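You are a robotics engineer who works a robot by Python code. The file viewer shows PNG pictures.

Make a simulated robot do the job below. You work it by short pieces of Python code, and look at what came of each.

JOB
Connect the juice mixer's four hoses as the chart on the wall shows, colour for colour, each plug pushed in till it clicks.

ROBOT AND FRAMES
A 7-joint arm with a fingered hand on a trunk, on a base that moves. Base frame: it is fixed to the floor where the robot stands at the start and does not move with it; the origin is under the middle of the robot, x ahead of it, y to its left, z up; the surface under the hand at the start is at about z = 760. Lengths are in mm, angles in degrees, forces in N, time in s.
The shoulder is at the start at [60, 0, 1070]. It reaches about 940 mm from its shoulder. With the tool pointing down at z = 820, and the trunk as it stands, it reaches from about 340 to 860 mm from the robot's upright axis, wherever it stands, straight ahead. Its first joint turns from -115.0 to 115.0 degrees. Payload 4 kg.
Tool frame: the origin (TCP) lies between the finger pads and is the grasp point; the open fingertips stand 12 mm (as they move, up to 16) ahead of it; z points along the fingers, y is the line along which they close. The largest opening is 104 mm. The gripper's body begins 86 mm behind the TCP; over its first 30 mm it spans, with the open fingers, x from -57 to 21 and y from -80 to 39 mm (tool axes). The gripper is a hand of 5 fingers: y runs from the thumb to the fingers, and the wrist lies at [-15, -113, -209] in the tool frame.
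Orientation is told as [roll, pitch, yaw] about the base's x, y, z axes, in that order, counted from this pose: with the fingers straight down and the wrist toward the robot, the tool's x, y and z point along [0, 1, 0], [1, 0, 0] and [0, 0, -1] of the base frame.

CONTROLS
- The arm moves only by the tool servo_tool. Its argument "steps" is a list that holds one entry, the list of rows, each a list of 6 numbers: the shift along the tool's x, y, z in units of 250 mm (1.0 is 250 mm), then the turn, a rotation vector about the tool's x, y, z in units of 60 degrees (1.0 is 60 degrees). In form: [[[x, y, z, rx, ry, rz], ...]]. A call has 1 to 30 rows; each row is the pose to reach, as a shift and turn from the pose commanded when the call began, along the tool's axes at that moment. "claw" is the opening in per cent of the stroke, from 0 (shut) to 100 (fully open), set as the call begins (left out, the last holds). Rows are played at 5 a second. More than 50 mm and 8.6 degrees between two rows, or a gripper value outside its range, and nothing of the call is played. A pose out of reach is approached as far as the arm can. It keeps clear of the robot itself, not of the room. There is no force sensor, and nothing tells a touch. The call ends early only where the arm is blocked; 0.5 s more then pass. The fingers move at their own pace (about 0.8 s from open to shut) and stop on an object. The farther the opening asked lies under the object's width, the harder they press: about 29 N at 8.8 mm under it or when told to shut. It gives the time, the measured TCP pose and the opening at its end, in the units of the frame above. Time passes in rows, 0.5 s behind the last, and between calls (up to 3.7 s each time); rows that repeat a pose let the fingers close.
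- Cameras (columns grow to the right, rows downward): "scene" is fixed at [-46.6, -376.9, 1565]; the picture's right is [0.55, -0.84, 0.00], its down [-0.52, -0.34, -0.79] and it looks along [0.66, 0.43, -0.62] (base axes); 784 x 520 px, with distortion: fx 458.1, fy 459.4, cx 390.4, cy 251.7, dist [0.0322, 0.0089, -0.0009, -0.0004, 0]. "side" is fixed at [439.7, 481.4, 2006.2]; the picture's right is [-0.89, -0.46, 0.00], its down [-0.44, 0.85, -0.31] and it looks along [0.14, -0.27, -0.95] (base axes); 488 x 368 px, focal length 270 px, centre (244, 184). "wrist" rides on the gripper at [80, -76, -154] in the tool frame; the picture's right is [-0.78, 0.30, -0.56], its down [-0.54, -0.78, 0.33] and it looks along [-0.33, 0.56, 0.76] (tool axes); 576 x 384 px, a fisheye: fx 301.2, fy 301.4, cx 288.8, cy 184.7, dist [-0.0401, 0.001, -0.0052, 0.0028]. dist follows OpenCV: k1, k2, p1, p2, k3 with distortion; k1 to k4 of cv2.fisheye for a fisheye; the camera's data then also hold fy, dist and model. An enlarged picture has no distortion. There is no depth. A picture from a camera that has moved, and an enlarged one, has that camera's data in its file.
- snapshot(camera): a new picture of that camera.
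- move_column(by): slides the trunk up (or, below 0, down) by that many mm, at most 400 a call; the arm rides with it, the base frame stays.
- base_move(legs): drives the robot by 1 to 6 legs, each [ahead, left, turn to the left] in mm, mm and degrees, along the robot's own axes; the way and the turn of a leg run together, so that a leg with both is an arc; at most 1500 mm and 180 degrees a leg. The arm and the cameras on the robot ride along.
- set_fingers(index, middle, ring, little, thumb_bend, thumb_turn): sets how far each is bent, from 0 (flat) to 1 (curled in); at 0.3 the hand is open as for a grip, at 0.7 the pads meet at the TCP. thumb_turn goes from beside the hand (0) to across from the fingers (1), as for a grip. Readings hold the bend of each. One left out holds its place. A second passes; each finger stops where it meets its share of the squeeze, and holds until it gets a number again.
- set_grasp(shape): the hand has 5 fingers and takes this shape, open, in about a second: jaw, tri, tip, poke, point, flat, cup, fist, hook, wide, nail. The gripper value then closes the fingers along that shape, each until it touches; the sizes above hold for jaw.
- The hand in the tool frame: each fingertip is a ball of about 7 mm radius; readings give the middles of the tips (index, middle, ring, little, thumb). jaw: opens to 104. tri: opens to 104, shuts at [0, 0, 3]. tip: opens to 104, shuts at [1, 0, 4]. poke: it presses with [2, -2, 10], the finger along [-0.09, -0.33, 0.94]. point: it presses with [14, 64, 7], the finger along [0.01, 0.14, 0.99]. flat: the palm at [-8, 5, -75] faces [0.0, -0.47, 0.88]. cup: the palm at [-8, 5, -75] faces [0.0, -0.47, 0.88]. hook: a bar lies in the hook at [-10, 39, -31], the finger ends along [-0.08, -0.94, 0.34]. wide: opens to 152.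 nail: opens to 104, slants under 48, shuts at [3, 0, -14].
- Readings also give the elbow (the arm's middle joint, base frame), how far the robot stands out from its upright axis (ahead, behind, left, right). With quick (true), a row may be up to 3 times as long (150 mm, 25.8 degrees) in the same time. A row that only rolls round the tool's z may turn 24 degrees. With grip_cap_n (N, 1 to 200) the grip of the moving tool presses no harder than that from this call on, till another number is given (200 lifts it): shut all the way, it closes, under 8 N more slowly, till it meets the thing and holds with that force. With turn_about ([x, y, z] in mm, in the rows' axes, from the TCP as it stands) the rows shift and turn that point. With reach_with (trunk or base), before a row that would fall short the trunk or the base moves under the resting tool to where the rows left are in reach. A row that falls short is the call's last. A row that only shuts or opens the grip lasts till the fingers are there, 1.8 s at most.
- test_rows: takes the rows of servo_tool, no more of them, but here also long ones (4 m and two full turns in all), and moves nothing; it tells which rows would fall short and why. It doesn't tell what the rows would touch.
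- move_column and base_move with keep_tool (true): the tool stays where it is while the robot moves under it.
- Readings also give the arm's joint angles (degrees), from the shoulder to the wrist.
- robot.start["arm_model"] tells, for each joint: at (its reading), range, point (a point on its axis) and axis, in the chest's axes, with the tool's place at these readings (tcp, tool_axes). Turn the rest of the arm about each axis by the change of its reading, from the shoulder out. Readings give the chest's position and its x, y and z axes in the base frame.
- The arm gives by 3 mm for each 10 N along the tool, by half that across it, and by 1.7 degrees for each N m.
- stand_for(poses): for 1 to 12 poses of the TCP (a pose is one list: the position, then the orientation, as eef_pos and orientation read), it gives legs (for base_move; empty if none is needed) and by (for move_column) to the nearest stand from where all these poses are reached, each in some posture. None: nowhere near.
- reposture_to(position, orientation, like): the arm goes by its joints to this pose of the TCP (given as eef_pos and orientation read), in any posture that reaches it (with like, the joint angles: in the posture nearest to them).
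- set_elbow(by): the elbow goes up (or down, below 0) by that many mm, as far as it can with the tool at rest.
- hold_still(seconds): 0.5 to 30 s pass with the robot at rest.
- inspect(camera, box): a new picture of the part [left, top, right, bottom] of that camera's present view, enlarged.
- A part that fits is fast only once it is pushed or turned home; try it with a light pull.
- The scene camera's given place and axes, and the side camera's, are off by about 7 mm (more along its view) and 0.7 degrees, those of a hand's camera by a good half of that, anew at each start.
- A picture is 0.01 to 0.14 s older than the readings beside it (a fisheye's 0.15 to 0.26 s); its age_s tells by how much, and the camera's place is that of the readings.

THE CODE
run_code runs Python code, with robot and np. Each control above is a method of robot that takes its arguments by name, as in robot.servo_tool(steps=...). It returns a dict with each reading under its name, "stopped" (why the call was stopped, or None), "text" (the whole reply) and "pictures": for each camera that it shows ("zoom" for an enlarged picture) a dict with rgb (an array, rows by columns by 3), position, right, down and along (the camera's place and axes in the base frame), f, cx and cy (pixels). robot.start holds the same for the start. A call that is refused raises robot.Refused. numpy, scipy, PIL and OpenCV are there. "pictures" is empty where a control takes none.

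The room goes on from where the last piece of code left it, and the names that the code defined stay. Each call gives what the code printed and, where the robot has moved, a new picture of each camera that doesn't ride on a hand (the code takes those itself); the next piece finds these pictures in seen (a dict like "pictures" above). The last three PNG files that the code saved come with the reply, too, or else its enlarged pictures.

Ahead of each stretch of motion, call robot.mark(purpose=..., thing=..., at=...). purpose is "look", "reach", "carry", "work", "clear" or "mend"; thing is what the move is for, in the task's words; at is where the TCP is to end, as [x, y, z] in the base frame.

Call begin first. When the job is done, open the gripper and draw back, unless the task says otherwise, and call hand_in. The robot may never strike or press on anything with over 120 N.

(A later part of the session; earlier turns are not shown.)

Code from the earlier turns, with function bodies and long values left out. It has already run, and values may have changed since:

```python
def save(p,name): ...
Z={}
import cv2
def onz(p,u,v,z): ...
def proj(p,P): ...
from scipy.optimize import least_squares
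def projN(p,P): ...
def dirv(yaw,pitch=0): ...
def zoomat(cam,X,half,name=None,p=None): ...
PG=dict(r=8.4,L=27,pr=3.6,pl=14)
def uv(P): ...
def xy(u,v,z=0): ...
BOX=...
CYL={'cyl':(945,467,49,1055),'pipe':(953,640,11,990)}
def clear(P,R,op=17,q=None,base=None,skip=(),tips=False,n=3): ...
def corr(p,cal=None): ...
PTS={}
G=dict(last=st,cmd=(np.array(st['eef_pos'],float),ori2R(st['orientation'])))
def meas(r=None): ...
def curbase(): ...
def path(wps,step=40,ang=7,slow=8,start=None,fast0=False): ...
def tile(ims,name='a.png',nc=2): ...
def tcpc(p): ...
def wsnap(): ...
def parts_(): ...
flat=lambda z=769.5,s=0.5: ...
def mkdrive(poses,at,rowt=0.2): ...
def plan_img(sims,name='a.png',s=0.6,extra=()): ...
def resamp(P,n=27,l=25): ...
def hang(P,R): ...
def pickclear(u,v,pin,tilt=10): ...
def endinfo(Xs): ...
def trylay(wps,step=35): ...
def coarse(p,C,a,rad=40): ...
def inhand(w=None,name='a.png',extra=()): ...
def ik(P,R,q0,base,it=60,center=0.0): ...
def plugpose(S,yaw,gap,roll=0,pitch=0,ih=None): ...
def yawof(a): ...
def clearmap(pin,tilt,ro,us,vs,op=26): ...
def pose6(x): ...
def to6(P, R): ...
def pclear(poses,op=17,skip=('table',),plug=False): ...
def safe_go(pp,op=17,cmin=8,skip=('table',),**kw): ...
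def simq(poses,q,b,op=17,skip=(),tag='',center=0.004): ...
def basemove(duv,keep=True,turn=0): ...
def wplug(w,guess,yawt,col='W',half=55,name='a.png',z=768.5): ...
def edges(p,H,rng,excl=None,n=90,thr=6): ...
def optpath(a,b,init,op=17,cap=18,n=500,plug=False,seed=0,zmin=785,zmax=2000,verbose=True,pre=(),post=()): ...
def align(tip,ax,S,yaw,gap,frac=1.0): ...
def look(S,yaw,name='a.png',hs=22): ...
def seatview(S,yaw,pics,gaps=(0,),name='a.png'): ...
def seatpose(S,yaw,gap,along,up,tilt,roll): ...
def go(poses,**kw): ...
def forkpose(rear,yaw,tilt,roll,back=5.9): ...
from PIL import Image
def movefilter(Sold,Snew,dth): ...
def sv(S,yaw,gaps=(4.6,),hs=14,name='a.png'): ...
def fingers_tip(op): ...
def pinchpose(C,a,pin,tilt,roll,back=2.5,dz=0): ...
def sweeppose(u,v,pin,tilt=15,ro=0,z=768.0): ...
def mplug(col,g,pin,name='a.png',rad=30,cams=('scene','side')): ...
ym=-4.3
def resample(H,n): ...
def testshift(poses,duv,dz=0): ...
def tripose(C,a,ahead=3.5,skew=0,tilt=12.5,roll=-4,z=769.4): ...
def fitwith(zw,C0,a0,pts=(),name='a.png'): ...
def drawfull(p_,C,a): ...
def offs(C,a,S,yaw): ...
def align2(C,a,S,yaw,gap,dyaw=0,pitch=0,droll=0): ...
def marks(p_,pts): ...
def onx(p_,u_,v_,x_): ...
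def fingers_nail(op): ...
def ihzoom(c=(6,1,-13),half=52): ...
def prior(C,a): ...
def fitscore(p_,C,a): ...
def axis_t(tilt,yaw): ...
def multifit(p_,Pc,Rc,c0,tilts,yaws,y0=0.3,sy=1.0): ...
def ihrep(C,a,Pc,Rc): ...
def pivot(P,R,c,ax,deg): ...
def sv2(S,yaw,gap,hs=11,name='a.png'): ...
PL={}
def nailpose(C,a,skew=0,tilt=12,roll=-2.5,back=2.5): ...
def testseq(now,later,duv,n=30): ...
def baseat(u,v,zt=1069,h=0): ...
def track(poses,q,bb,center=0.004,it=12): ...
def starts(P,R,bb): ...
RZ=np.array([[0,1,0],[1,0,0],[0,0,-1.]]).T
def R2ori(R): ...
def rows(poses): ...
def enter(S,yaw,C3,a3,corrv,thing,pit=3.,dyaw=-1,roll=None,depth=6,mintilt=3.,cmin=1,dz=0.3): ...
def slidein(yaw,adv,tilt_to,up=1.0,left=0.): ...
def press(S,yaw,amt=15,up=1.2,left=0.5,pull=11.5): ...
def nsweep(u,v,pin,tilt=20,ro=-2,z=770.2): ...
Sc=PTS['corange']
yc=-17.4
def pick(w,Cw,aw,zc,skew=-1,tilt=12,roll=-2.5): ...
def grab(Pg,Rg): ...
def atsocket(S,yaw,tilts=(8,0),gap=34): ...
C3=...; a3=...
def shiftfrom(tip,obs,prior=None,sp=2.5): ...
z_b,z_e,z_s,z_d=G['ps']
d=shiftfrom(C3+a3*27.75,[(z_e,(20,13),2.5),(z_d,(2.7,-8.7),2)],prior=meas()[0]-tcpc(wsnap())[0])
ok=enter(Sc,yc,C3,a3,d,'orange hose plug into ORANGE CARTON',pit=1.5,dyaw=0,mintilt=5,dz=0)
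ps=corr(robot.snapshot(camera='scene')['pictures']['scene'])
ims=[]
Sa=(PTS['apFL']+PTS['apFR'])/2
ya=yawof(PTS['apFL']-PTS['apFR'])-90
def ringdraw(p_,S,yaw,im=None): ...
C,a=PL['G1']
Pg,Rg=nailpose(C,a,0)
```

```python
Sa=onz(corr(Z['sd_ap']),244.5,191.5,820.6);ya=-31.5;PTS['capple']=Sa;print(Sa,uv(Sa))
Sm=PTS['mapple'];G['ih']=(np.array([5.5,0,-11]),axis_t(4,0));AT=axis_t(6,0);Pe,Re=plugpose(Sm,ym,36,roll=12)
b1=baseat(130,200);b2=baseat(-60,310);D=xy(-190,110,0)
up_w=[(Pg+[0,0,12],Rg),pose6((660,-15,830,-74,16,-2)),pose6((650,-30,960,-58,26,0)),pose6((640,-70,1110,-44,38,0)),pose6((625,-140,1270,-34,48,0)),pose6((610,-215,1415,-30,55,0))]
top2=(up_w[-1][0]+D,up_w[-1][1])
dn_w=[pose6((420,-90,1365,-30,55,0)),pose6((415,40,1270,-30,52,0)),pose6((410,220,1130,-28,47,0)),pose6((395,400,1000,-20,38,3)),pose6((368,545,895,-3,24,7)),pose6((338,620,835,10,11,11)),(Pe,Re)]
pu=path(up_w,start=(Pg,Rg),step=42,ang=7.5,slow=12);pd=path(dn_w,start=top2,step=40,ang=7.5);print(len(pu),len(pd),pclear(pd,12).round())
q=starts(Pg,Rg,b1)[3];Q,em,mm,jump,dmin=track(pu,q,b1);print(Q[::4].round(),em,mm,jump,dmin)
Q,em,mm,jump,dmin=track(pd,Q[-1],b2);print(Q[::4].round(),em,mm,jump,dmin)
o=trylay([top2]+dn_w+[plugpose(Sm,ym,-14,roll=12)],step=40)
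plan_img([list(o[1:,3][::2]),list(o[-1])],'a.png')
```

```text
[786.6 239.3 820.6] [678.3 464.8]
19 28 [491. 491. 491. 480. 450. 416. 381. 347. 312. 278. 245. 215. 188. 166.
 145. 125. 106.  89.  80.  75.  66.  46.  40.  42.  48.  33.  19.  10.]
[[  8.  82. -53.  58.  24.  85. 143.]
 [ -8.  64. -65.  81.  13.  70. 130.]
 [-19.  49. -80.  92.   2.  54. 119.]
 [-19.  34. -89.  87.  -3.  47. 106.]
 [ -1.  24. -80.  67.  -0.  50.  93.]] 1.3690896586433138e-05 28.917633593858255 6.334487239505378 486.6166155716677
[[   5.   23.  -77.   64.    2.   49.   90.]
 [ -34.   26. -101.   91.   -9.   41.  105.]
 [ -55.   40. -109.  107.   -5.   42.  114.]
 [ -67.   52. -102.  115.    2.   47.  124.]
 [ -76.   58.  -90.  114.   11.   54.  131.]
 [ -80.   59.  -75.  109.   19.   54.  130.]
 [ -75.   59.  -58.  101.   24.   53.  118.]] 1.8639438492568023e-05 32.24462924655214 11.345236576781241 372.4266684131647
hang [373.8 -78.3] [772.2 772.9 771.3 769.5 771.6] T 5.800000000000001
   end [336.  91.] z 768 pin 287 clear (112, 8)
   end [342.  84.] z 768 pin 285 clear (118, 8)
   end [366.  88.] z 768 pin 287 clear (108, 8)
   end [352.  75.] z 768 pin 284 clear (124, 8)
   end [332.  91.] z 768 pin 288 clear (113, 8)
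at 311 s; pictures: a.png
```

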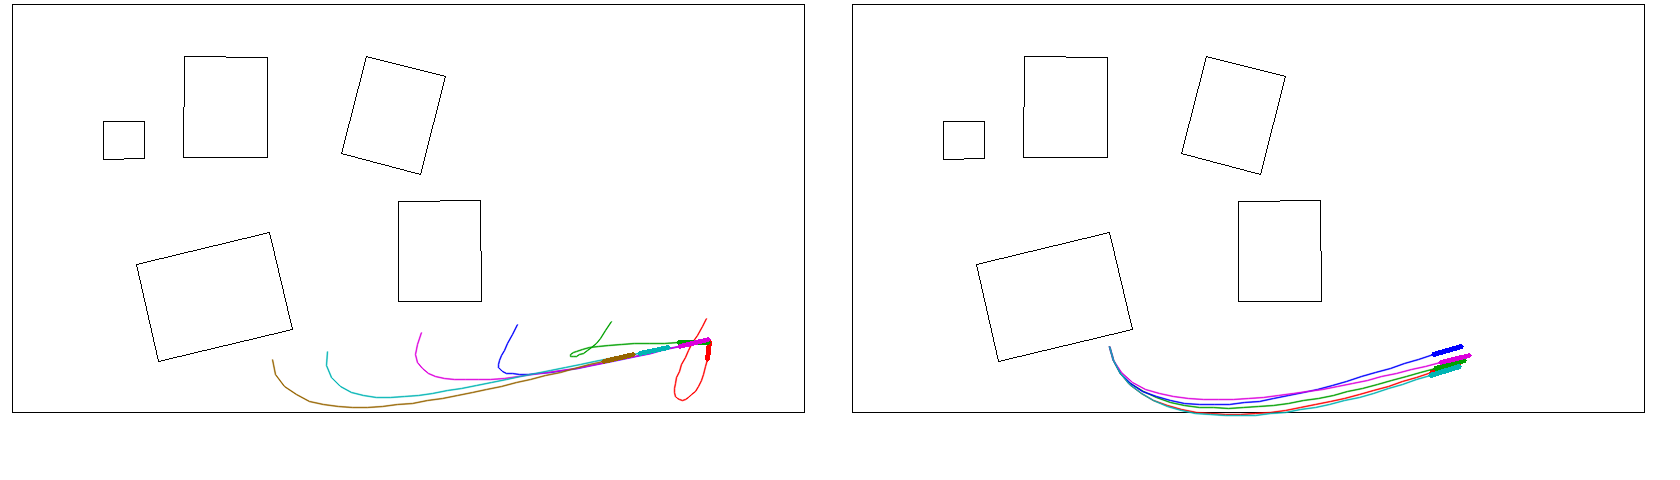

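```python
import inspect as _i, time
print('cmd',to6(*G['cmd']),'base',uv(curbase()),curbase())
print('Pg',to6(Pg,Rg));print('up_w',[to6(*w) for w in up_w]);print('top2',to6(*top2));print('dn_w',[to6(*w) for w in dn_w]);print('Pe',to6(Pe,Re));print(len(pu),len(pd))
print(PL);print({k:(uv(v),v[2]) for k,v in PTS.items()});print(BOX);print(CYL);print(G['ih'],PG)
for k,p in seen.items():print(k,p['rgb'].shape)
s_=robot.snapshot(camera='scene')['pictures']['scene'];d_=robot.snapshot(camera='side')['pictures']['side']
from PIL import Image
Image.fromarray(s_['rgb']).resize((1568,1040),Image.LANCZOS).save('a.png');Image.fromarray(d_['rgb']).resize((1464,1104),Image.LANCZOS).save('b.png')
```

```text
cmd [434.  368.4 808.8  -4.   13.    4.2] base [-68.1 327.4] (33.5, 332.7, 0.0, 1068.0)
Pg [665.8  -9.6 755.8 -79.   12.   -2.5]
up_w [array([665.8,  -9.6, 767.8, -79. ,  12. ,  -2.5]), array([660., -15., 830., -74.,  16.,  -2.]), array([650., -30., 960., -58.,  26.,   0.]), array([ 640.,  -70., 1110.,  -44.,   38.,    0.]), array([ 625., -140., 1270.,  -34.,   48.,    0.]), array([ 610., -215., 1415.,  -30.,   55.,    0.])]
top2 [ 420. -105. 1415.  -30.   55.    0.]
dn_w [array([ 420.,  -90., 1365.,  -30.,   55.,    0.]), array([ 415.,   40., 1270.,  -30.,   52.,    0.]), array([ 410.,  220., 1130.,  -28.,   47.,    0.]), array([ 395.,  400., 1000.,  -20.,   38.,    3.]), array([368., 545., 895.,  -3.,  24.,   7.]), array([338., 620., 835.,  10.,  11.,  11.]), array([324.6, 639.3, 809.6,  13.2,   4. ,  12. ])]
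Pe [324.6 639.3 809.6  13.2   4.   12. ]
19 28
{'B1': (array([ 758.1, -192.3,  769.1]), array([ 0.8, -0.6,  0. ])), 'B2': (array([ 549.4, -307.7,  768. ]), array([ 0.3, -0.9,  0. ])), 'G1': (array([ 631. , -210.9,  768.6]), array([-0.1, -1. ,  0. ])), 'G2': (array([ 770.7, -265.6,  768.6]), array([-0.3, -1. ,  0. ])), 'O1': (array([428.5, -41.2, 769.6]), array([-0.9,  0.4, -0. ])), 'O2': (array([554.7,  93.9, 768.5]), array([ 0.6, -0.8,  0.1]))}
{'B1': (array([783.8,  61.1]), np.float64(769.7881462137302)), 'B2': (array([ 739.2, -110.3]), np.float64(769.948108973278)), 'G2': (array([813.4, -22.5]), np.float64(770.0254283684118)), 'O1': (array([420.7,  89.3]), np.float64(769.8426495776246)), 'O2': (array([422.7, -92.1]), np.float64(769.8764593199407)), 'W1': (array([482.1, 144.4]), np.float64(770.3842568413958)), 'W2': (array([335.5, 153.3]), np.float64(769.7579830849747)), 'apBL': (array([857.8, 489.3]), np.float64(929.5193994845653)), 'apBR': (array([824.9, 356.5]), np.float64(929.8663531986161)), 'apFL': (array([694.9, 530.1]), np.float64(930.3007008233367)), 'apFR': (array([662.7, 397.7]), np.float64(929.9655312186333)), 'corange': (array([449.4, 366.8]), np.float64(820.6461949988319)), 'in': (array([689.5, 759.7]), np.float64(820.7380090963856)), 'mapple': (array([391.8, 652.6]), np.float64(820.7378435585939)), 'morange': (array([375.5, 722.6]), np.float64(820.668921779297)), 'orBL': (array([616.3, 437.2]), np.float64(927.4498855924905)), 'orBR': (array([618.1, 299.1]), np.float64(929.3824608820311)), 'orFL': (array([449.9, 433.7]), np.float64(930.0932980159894)), 'orFR': (array([451. , 297.2]), np.float64(928.7696993529481)), 'out': (array([689.9, 687.9]), np.float64(820.8081262861733)), 'supply': (array([689.1, 893.2]), np.float64(820.7496033895308)), 'f0i': (array([557.5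, 215.1]), np.float64(1132.3469417758354)), 'f0m': (array([563.8, 199.6]), np.float64(1131.4171627059047)), 'f0r': (array([568.9, 183.4]), np.float64(1135.4434423238347)), 'f0t': (array([446.9, 173.1]), np.float64(1133.3526380176343)), 'f1i': (array([504.2, 159.1]), np.float64(810.7511753595918)), 'f1m': (array([507.9, 142.7]), np.float64(805.8552280041673)), 'water': (array([359.1, 792.5]), np.float64(820.6)), 'capple': (array([678.3, 464.8]), np.float64(820.6000000000001))}
{'mixer': (array([658.3, 569.8, 830.5]), array([[ 1. ,  0.1,  0. ],
       [-0.1,  1. ,  0. ],
       [ 0. ,  0. ,  1. ]]), array([ 83. , 114.3, 130.5])), 'orange': (array([619.8, 188.5, 815.5]), array([[ 1. ,  0.3,  0. ],
       [-0.3,  1. ,  0. ],
       [ 0. ,  0. ,  1. ]]), array([ 84. ,  68.2, 115.5])), 'apple': (array([858.7, 194.8, 815.5]), array([[ 0.9,  0.5,  0. ],
       [-0.5,  0.9,  0. ],
       [ 0. ,  0. ,  1. ]]), array([ 84. ,  68.1, 115.5])), 'filter': (array([953.8, 466.7, 781.5]), array([[ 0.9,  0.4,  0. ],
       [-0.4,  0.9,  0. ],
       [ 0. ,  0. ,  1. ]]), array([84. , 67.5, 81.5])), 'supply': (array([955.4, 635.6, 785. ]), array([[ 1. ,  0.3,  0. ],
       [-0.3,  1. ,  0. ],
       [ 0. ,  0. ,  1. ]]), array([31. , 33.5, 85. ])), 'table': (array([693.8, 221.6, 740. ]), array([[ 1. ,  0.3,  0. ],
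       [-0.3,  1. ,  0. ],
       [ 0. ,  0. ,  1. ]]), array([340., 660.,  20.])), 'wall': (array([1005.1,  -54.8, 1250. ]), array([[ 1. ,  0.3,  0. ],
       [-0.3,  1. ,  0. ],
       [ 0. ,  0. ,  1. ]]), array([  50., 1150., 1250.])), 'lwall': (array([ 438.2, 1057.2, 1250. ]), array([[ 1. ,  0.3,  0. ],
       [-0.3,  1. ,  0. ],
       [ 0. ,  0. ,  1. ]]), array([1000.,   50., 1250.])), 'rail': (array([963.3, 147.1, 757.5]), array([[ 1. ,  0.3,  0. ],
       [-0.3,  1. ,  0. ],
       [ 0. ,  0. ,  1. ]]), array([ 12.5, 560. ,  57.5]))}
{'cyl': (np.float64(946.2010046952018), np.float64(470.544097854716), 48, 1055), 'pipe': (np.float64(954.252766545291), np.float64(635.4617671745943), 11, 990)}
(array([  5.5,   0. , -11. ]), array([1. , 0. , 0.1])) {'r': 8.48, 'L': 27.1, 'pr': 3.6, 'pl': 14.2}
scene (520, 784, 3)
side (368, 488, 3)
at 311 s; pictures: a.png, b.png
```

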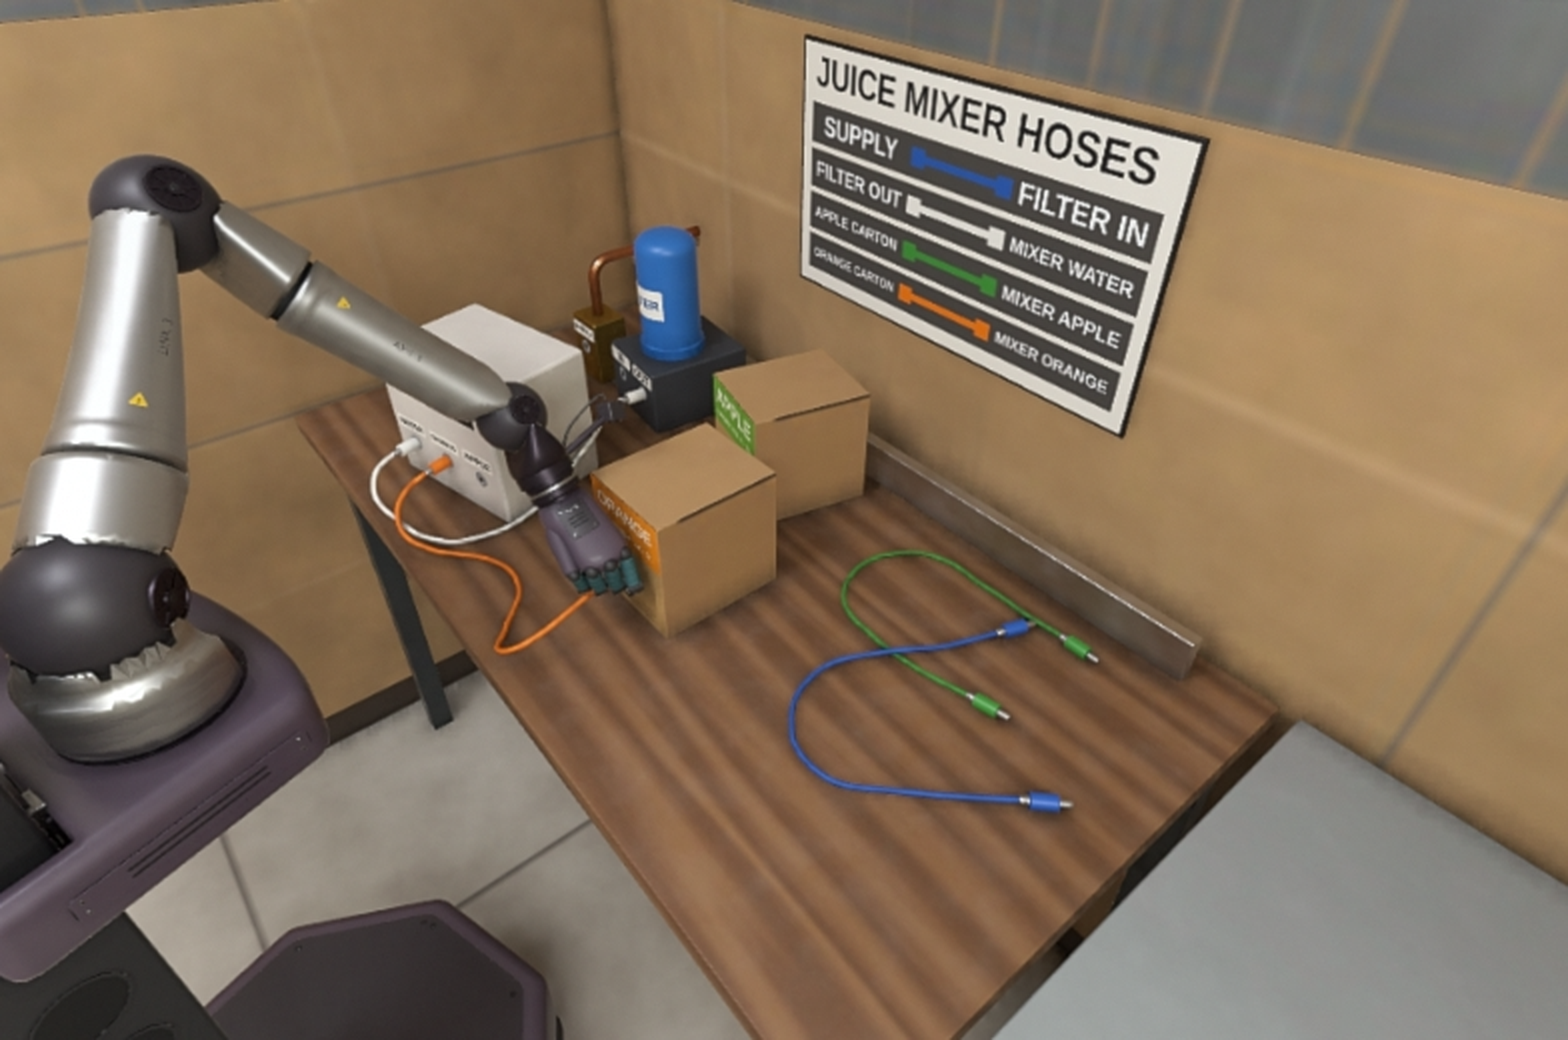

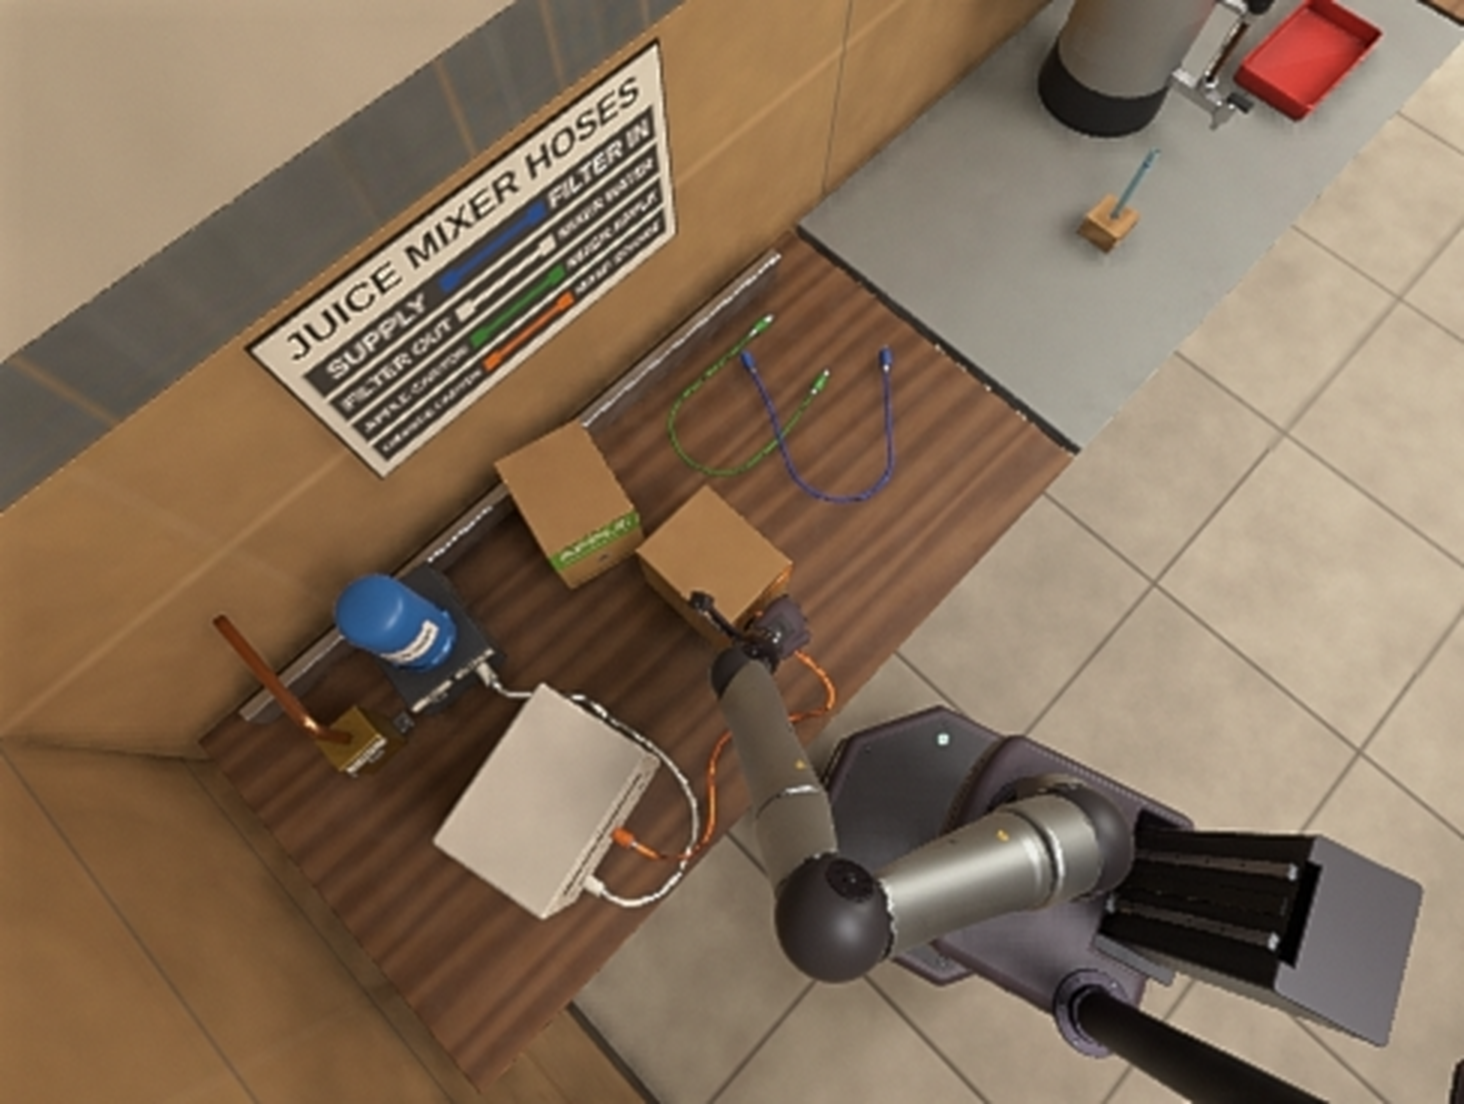

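```python
print(G['last']['text'][:1500])
P0,R0=G['cmd'];A=dirv(yc)
x0=to6(P0+A*2,R0);q0=np.array(G['last']['joint angles']);b0=curbase()
pre=(Pg+[0,0,32],Rg);duv=np.array([130,200])-uv(b0)
xe=to6(*pre);xe[:2]-=duv;xe[2]=835
print(x0,xe,duv)
wps=[x0+[-10,0,28,0,0,0],[400,350,900,-10,14,2],[400,250,905,-38,13,0],xe]
pp=path([pose6(x) for x in wps],start=pose6(x0))
print(pclear(pp,op=28).round())
q1,_,_,_=simq(pp,q0,b0,op=28,skip=('table',))
print(robot.test_rows(steps=[rows(pp)])['text'][:300])
for s in np.linspace(0,1,6):
    D=xy(duv[0]*s,duv[1]*s,0);bb=(b0[0]+D[0],b0[1]+D[1],0,b0[3]);print(clear(pp[-1][0]+D,pp[-1][1],28,q1,bb))
b1=baseat(130,200)
q2,_,_,_=simq(path([pre,(Pg,Rg)],start=(pp[-1][0]+D,pp[-1][1])),q1,b1,op=28,skip=('table',))
q3,_,_,_=simq(pu,q2,b1,op=12,skip=('table',))
q4,_,_,_=simq(pd,q3,baseat(-60,310),op=12,skip=('table',))
```

```text
time: 311.1
eef_pos: [526.8, 219.1, 808.4]
orientation: [13.0, 4.2, -111.6]
gripper_width: 8.3
shape: nail
bend: [0.74, 1.0, 1.0, 1.0, 0.5, 1.0]
fingertips: [[3.1, 12.5, -13.0], [-8.5, -3.8, -58.8], [-25.1, -5.2, -65.8], [-37.7, -5.9, -69.5], [1.0, -13.8, -15.3]]
joint angles: [-38.5, 57.7, -49.9, 107.5, 10.6, 32.8, 111.3]
elbow: [324.6, 516.2, 1254.3]
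joints allow a turn about the tool's z of: [130.0, -330.0]
trunk travel left (down, up): [-649.0, 341.0]
robot x, y, heading: [33.5, 332.7, 0.0]
stands out: [522.0, 276.0, 276.0, 276.0]
chest position: [34.6, 333.1, 1068.0]
chest axes: [[1.0, -0.0003, -0.0016], [0.0003, 1.0, -0.0007], [0.0016, 0.0007, 1.0]]
[436.  368.4 808.8  -4.   13.    4.2] [467.7 117.7 835.  -79.   12.   -2.5] [ 198.1 -127.4]
[11. 20. 32. 38. 37. 32. 24. 23. 32. 54. 55. 63. 75. 85. 91.]
 15 rows; end q [  6.  78. -59.  60.  25.  91. 139.] err 0 margin 24 jump 7 ('orange', 11, 0)
every row is in reach
fingertips at the last pose, as now bent (base frame): [[470.0, -27.0, 849.0], [489.0, -9.0, 891.0], [493.0, 9.0, 894.0], [496.0, 21.0, 895.0], [496.0, -28.0, 849.0]]
[('table', 80), ('orange', 90), ('apple', 194)]
[('table', 80), ('orange', 101), ('apple', 195)]
[('table', 80), ('orange', 111), ('apple', 197)]
[('table', 80), ('orange', 122), ('wall', 188)]
[('table', 80), ('orange', 132), ('wall', 148)]
[('table', 80), ('wall', 108), ('orange', 137)]
 4 rows; end q [  8.  86. -57.  56.  29.  86. 142.] err 0 margin 26 jump 3 ('orange', 96, 3)
 19 rows; end q [  8.  25. -79.  59.   9.  53.  86.] err 0 margin 29 jump 6 ('orange', 105, 0)
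 28 rows; end q [-73.  63. -56.  96.  32.  57. 107.] err 0 margin 31 jump 10 ('mixer', 10, 27)
at 311 s; pictures: scene, side
```

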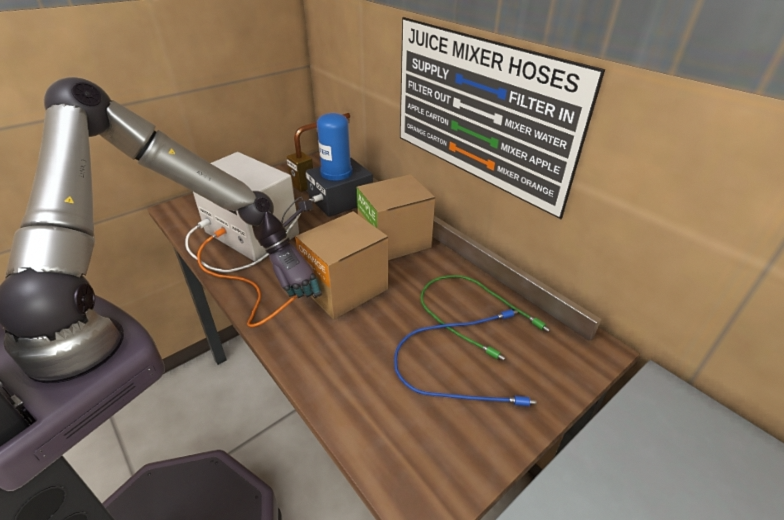

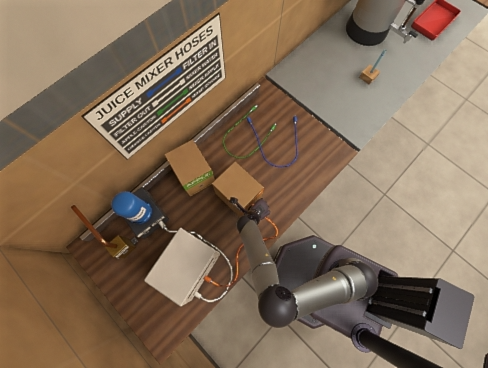

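```python
robot.mark(purpose='clear',thing='orange hose plug at the orange carton',at=[float(x) for x in pose6(wps[1])[0]])
go([(P0+A*2,R0)]*2,claw=28)
robot.mark(purpose='reach',thing='green hose plug',at=[float(x) for x in pre[0]])
go(pp,claw=27)
z1=corr(zoomat('scene',Sc-A*15,12,None));z2=corr(zoomat('side',Sc-A*15,9,None))
tile([drawfull(z1,Sc-A*13.55,A),z1['rgb'],drawfull(z2,Sc-A*13.55,A),z2['rgb']],'a.png')
```

```text
t 312.2 pos [526.9, 220.5, 808.5] ori [13.0, 4.2, -111.6] w 32.0 q [-38.5, 57.7, -49.9, 107.2, 10.6, 33.0, 111.3] base [33.1, 332.9, 0.0] 1068.5 stopped None
t 316.2 pos [481.5, -29.0, 834.3] ori [11.9, -2.6, 173.7] w 29.2 q [6.8, 76.6, -57.3, 59.8, 23.7, 90.1, 139.4] base [33.2, 332.8, 0.0] 1069.3 stopped None
at 316 s; pictures: scene, side, a.png
```

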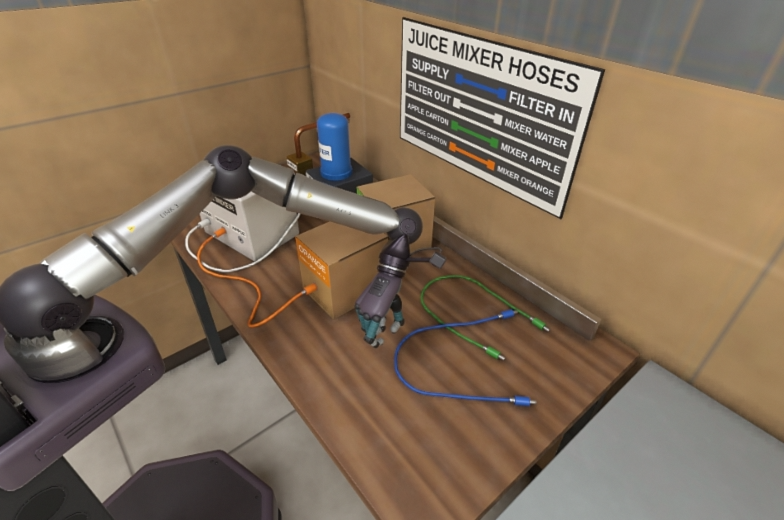

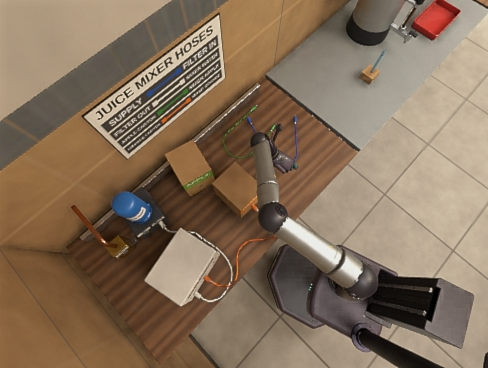

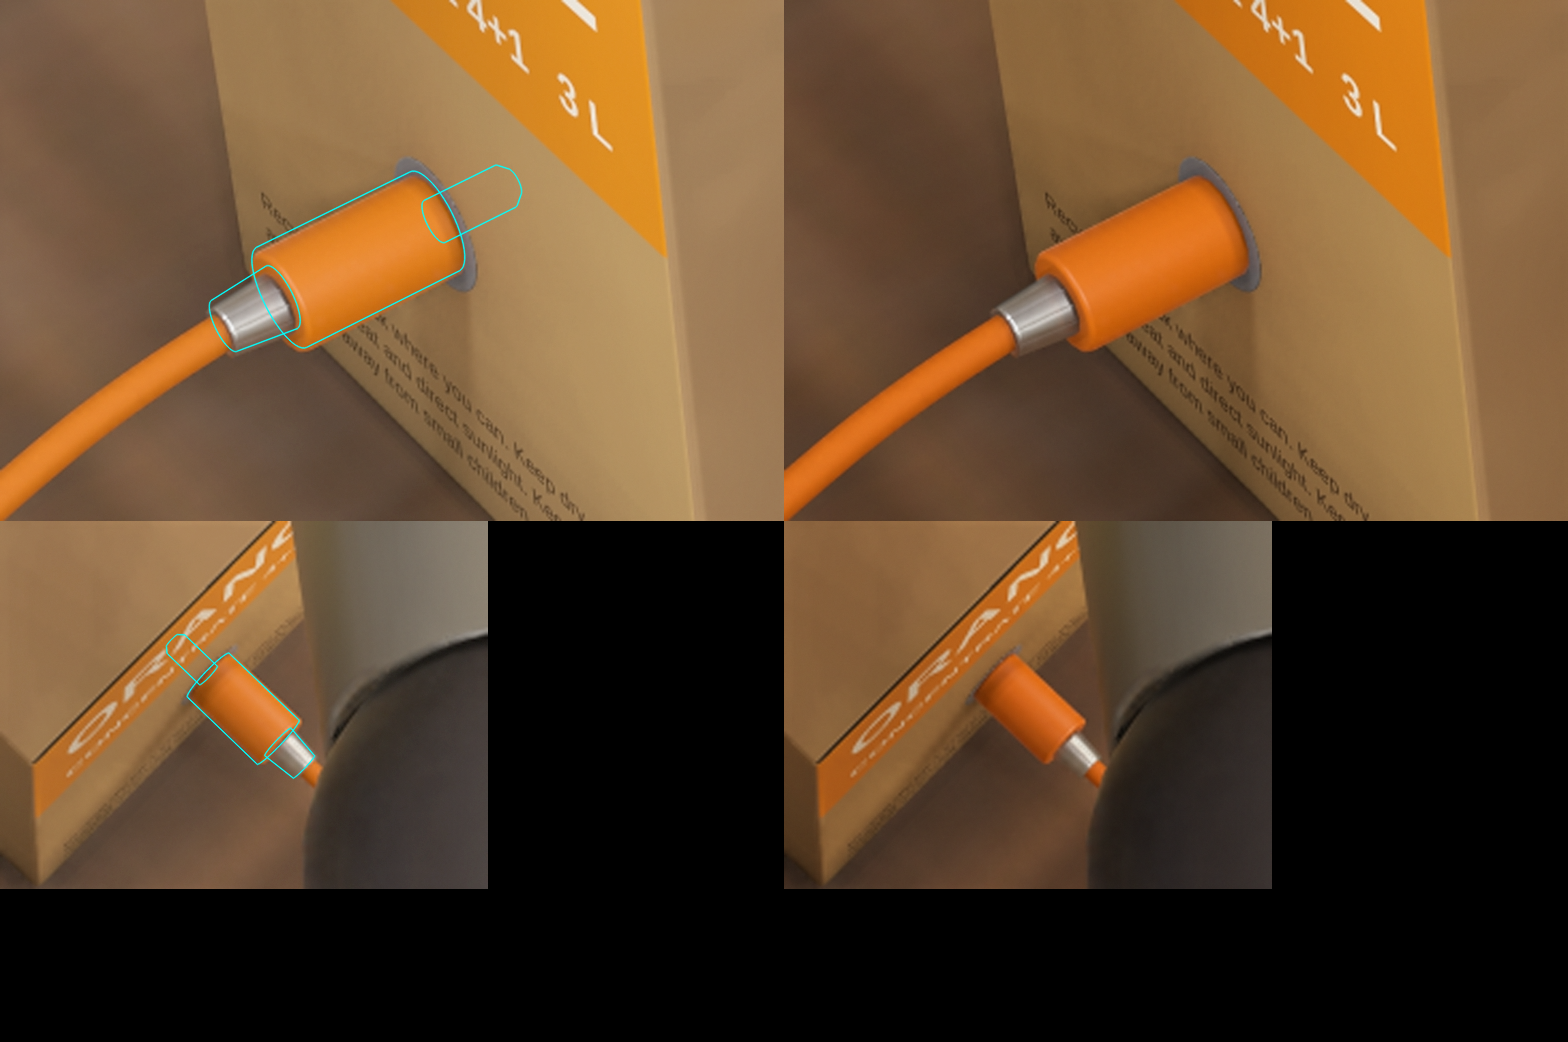

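```python
robot.mark(purpose='reach',thing='green hose plug',at=[float(x) for x in pre[0]])
basemove(duv,keep=False);print(to6(*meas()),to6(*G['cmd']));G['cmd']=meas()
w=wsnap();Cw,aw=wplug(w,PL['G1'][0],281,'G');print('cam-meas',tcpc(w)[0]-meas()[0])
```

```text
t 318.3 pos [632.0, -213.2, 834.1] ori [11.9, -2.6, 173.7] w 29.2 q [6.7, 76.5, -57.3, 59.9, 23.7, 90.0, 139.4] base [184.2, 147.2, -0.3] 1068.6 stopped None
base uv [131.4 195.8]
[666.9 -13.3 834.1 169.6  11.   16.2] [668.6 -13.3 834.2 -78.8  12.   -2.5]
plug [664.9 -14.7] 768.5 pin -76.9 tool [-13.    1.1  64.6]
cam-meas [ 1.7 -0.5  0.1]
at 318 s; pictures: scene, side, a.png
```

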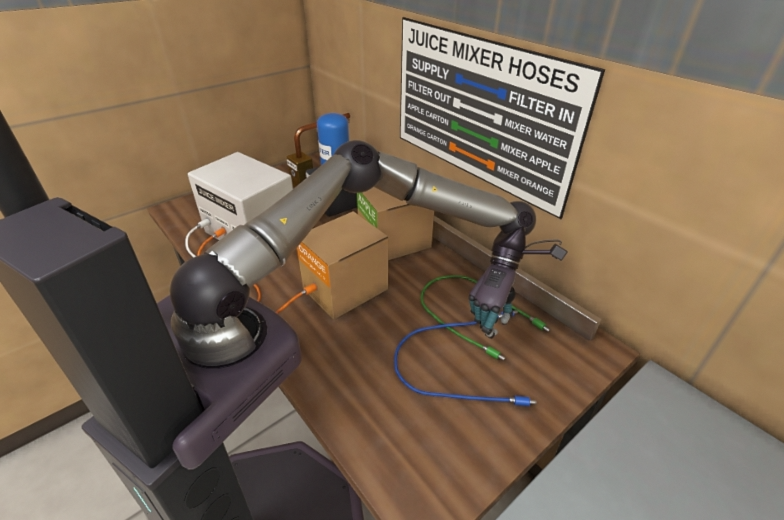

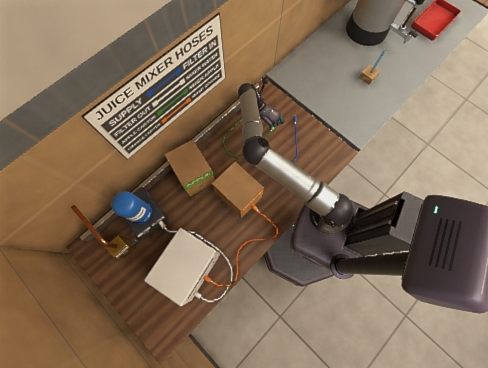

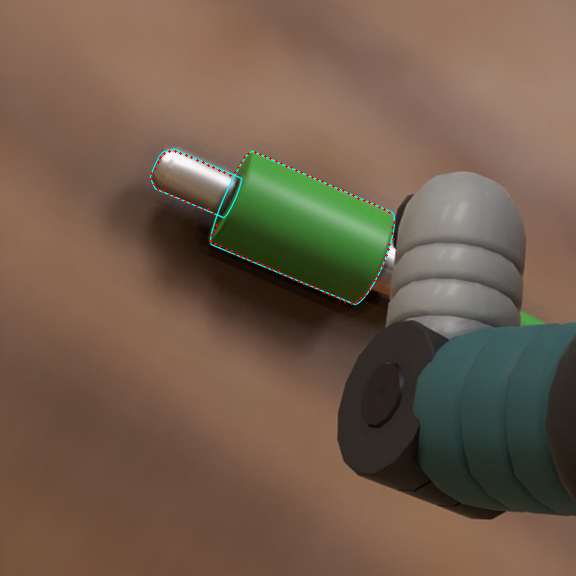

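```python
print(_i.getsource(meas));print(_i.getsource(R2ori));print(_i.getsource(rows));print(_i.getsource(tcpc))
R0=np.array([[0,1,0],[1,0,0],[0,0,-1.]])
print(to6(*meas()));G['cmd']=meas()
import types
used=set()
for k_,f_ in list(globals().items()):
    if isinstance(f_,types.FunctionType) and f_.__globals__ is globals():
        def rec(c):
            used.update(c.co_names)
            for x in c.co_consts:
                if isinstance(x,types.CodeType):rec(x)
        rec(f_.__code__)
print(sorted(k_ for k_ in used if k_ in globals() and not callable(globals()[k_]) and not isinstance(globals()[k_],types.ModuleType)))
```

```text
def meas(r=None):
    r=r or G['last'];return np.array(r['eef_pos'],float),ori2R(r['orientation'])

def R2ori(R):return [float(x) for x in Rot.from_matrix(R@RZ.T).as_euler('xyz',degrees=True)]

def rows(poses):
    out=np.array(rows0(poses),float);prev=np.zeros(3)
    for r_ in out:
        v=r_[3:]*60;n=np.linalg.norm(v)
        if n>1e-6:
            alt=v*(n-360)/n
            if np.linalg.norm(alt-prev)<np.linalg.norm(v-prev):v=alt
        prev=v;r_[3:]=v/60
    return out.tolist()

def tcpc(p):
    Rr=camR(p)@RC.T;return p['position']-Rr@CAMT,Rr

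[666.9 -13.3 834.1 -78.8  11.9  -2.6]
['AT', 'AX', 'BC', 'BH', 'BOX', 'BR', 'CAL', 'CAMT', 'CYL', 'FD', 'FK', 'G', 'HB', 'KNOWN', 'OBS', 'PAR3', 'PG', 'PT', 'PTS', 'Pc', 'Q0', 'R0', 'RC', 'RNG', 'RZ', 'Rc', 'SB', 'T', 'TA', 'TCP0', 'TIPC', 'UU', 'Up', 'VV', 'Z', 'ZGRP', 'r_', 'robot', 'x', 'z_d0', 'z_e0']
at 318 s; pictures: none, as the robot has not moved
```

```python
print(R0,RZ)
Pg,Rg=pick(w,Cw,aw,756.0)
print(to6(Pg,Rg))
go(path([(Pg+[0,0,30],Rg)],step=25,ang=5,slow=8))
w=wsnap();Cw,aw=wplug(w,Cw,283,'G');print('cam-meas',tcpc(w)[0]-meas()[0],'meas-cmd',meas()[0]-G['cmd'][0],G['last']['fingertips'])
print(mplug('G',Cw,283,('scene',)) if 0 else '')
```

```text
[[ 0.  1.  0.]
 [ 1.  0.  0.]
 [ 0.  0. -1.]] [[ 0.  1.  0.]
 [ 1.  0.  0.]
 [ 0.  0. -1.]]
[663.6 -12.9 756.  -77.9  12.   -2.5]
t 319.5 pos [630.5, -210.8, 788.1] ori [12.0, -2.8, 174.7] w 29.2 q [7.0, 80.6, -55.3, 59.8, 25.0, 86.1, 140.7] base [184.6, 147.0, -0.3] 1068.6 stopped None
plug [663.9 -13.4] 768.1 pin -77.1 tool [-2.9  0.9 18.6]
cam-meas [ 0.6 -0.8 -1.3] meas-cmd [1.5 1.1 2.1] [[1.3, 20.9, -14.1], [-7.8, -3.2, -47.5], [-24.8, -7.0, -55.0], [-36.2, -9.0, -62.0], [2.0, -21.5, -14.7]]
at 320 s; pictures: scene, side, a.png
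```

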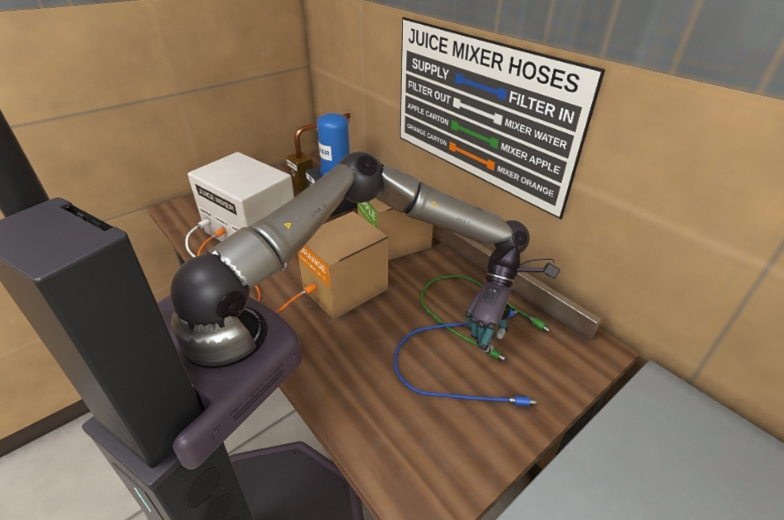

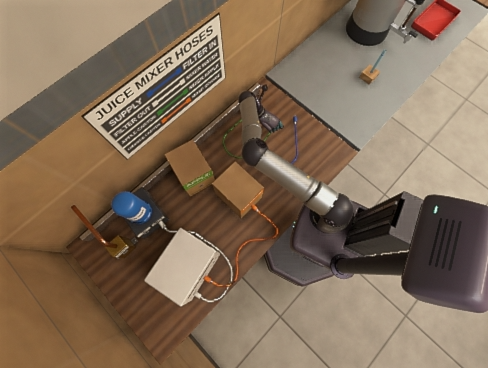

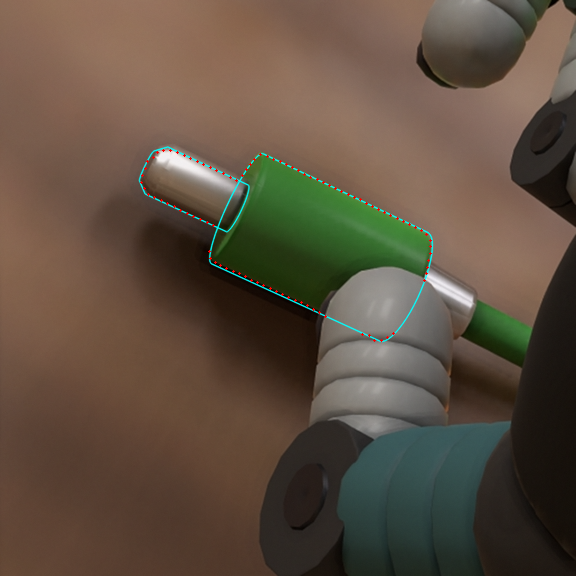

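```python
Pg,Rg=pick(w,Cw,aw,754.5);print(to6(Pg,Rg))
robot.mark(purpose='reach',thing='green hose plug',at=[float(x) for x in Pg])
ok=grab(Pg,Rg);print(ok)
w=wsnap();Pc,Rc=tcpc(w);C3,a3=multifit(G['za'],Pc,Rc,(5.5,0,-12),(12,),(0,));ihrep(C3,a3,Pc,Rc);save(drawfull(G['za'],C3,a3),'a.png')
```

```text
[662.6 -12.5 754.5 -78.1  12.   -2.5]
t 320.8 pos [630.0, -210.6, 756.1] ori [12.0, -2.7, 174.7] w 29.2 q [7.8, 83.7, -53.9, 58.3, 26.0, 84.3, 142.3] base [184.5, 147.0, -0.3] 1068.6 stopped None
down [664.2 -11.4 756.1 -77.8  12.   -2.7]
t 322.7 pos [629.8, -210.5, 756.3] ori [12.0, -2.8, 174.7] w 10.3 q [7.7, 83.7, -53.9, 58.3, 26.0, 84.3, 142.2] base [184.5, 147.0, -0.3] 1068.6 stopped None
shut [663.9 -11.4 756.3 -77.8  12.   -2.8] [[3.0, 10.4, -13.4], [3.4, -13.9, -16.5]]
True
scores [np.int64(82)]
tool c [  5.4  -0.1 -13.2] tilt 8.6 yaw -2.1 tip [32.8 -1.1 -9. ]
at 323 s; pictures: scene, side, a.png
```

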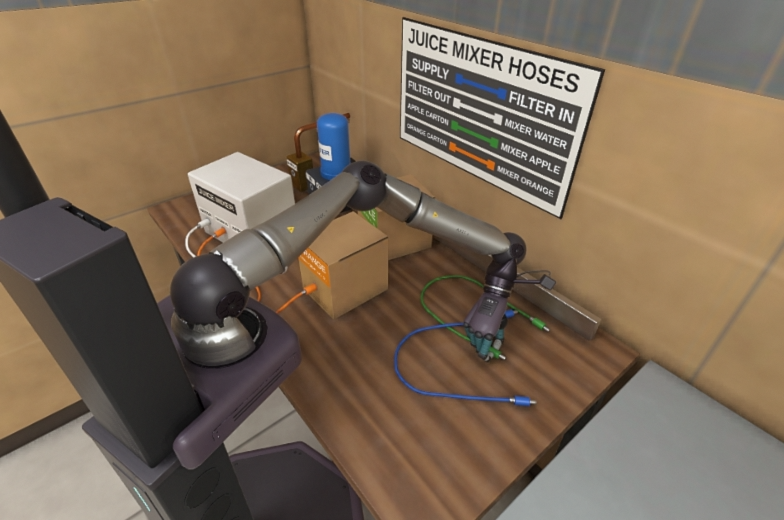

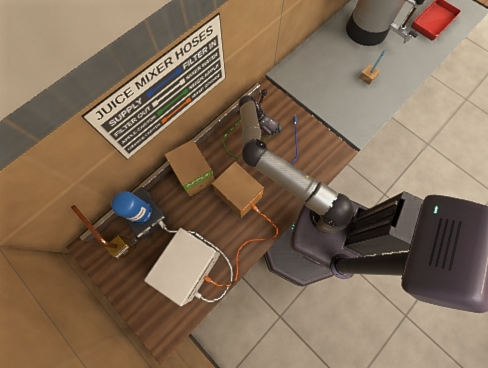

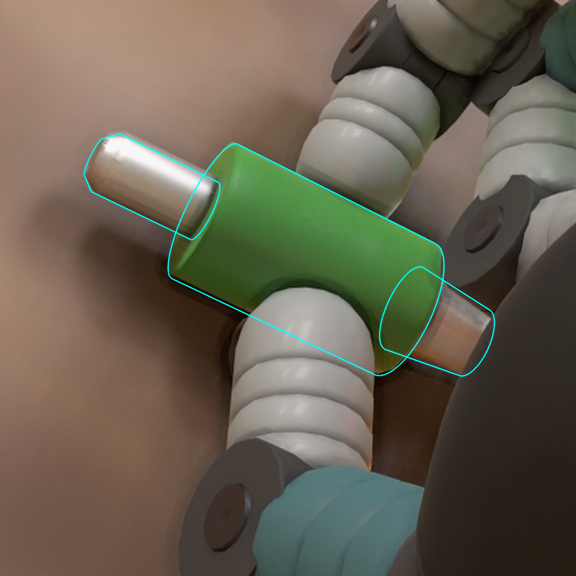

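```python
up_w[0]=(Pg+[0,0,12],Rg)
pu=path(up_w,step=38,ang=7,slow=14)
robot.mark(purpose='carry',thing='green hose plug',at=[float(x) for x in plugpose(Sm,ym,36,roll=12)[0]])
k=[i for i,p_ in enumerate(pu) if p_[0][2]>1150][0];print(k,len(pu))
go(pu[:k+1])
z1=corr(zoomat('scene',xy(680,0,900),260,None));save(z1['rgb'],'a.png')
```

```text
11 21
t 326.0 pos [583.7, -272.9, 1154.6] ori [40.6, 0.1, -148.7] w 9.6 q [-20.9, 42.9, -86.3, 91.1, 0.7, 50.5, 112.7] base [184.5, 147.0, -0.3] 1068.4 stopped None
at 326 s; pictures: scene, side, a.png
```

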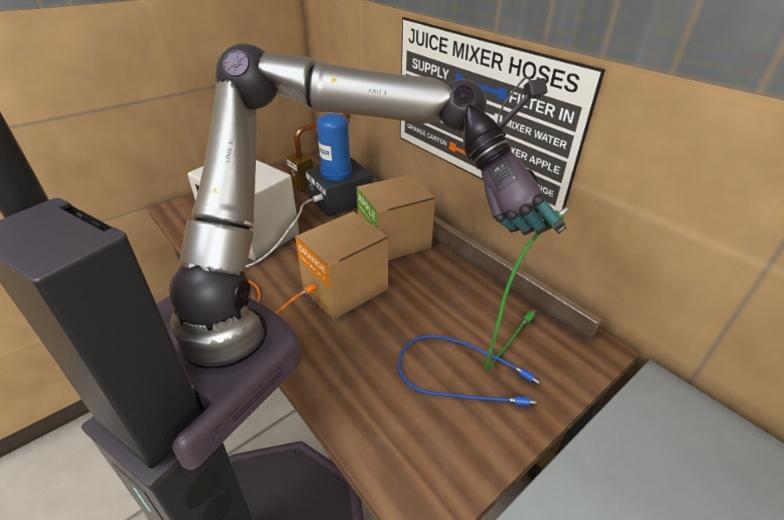

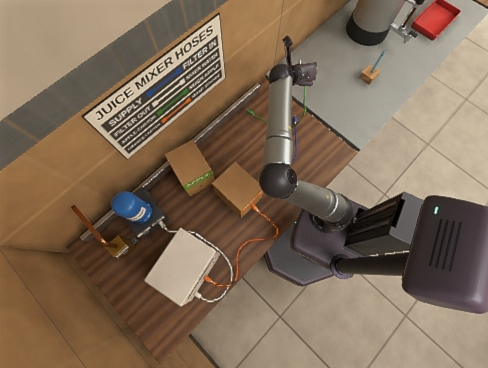

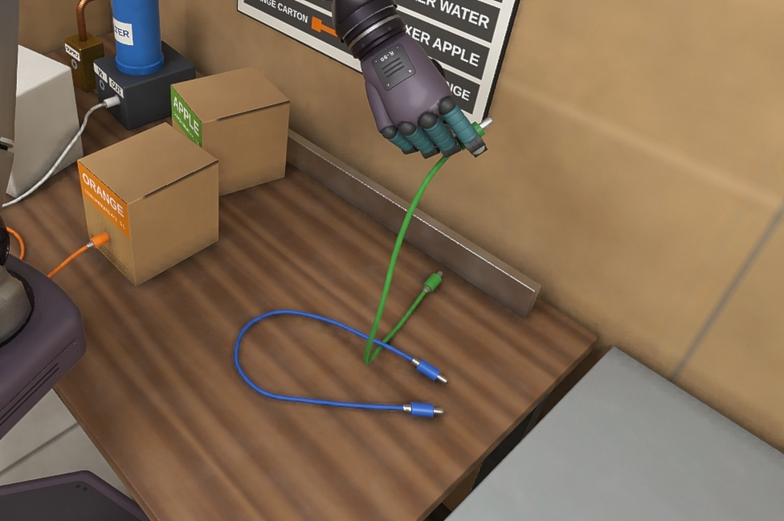

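```python
go(path(up_w[4:],step=36,ang=7,slow=12))
z1=corr(zoomat('scene',xy(640,-100,950),280,None));zb=ihzoom();w=wsnap();Pc,Rc=tcpc(w);C3,a3=multifit(zb,Pc,Rc,(5.5,0,-12),(12,0,-15),(0,));ihrep(C3,a3,Pc,Rc);tile([z1['rgb'],drawfull(zb,C3,a3)],'a.png')
```

```text
t 330.4 pos [515.7, -387.4, 1416.6] ori [55.0, 0.0, -137.6] w 9.6 q [7.0, 23.5, -77.1, 59.6, 5.5, 52.8, 87.4] base [184.5, 147.0, -0.3] 1069.4 stopped None
scores [np.int64(72), np.int64(69), np.int64(31)]
tool c [  9.2   0.2 -11.3] tilt -5.1 yaw -7.2 tip [ 36.7  -3.3 -13.8]
at 331 s; pictures: scene, side, a.png
```

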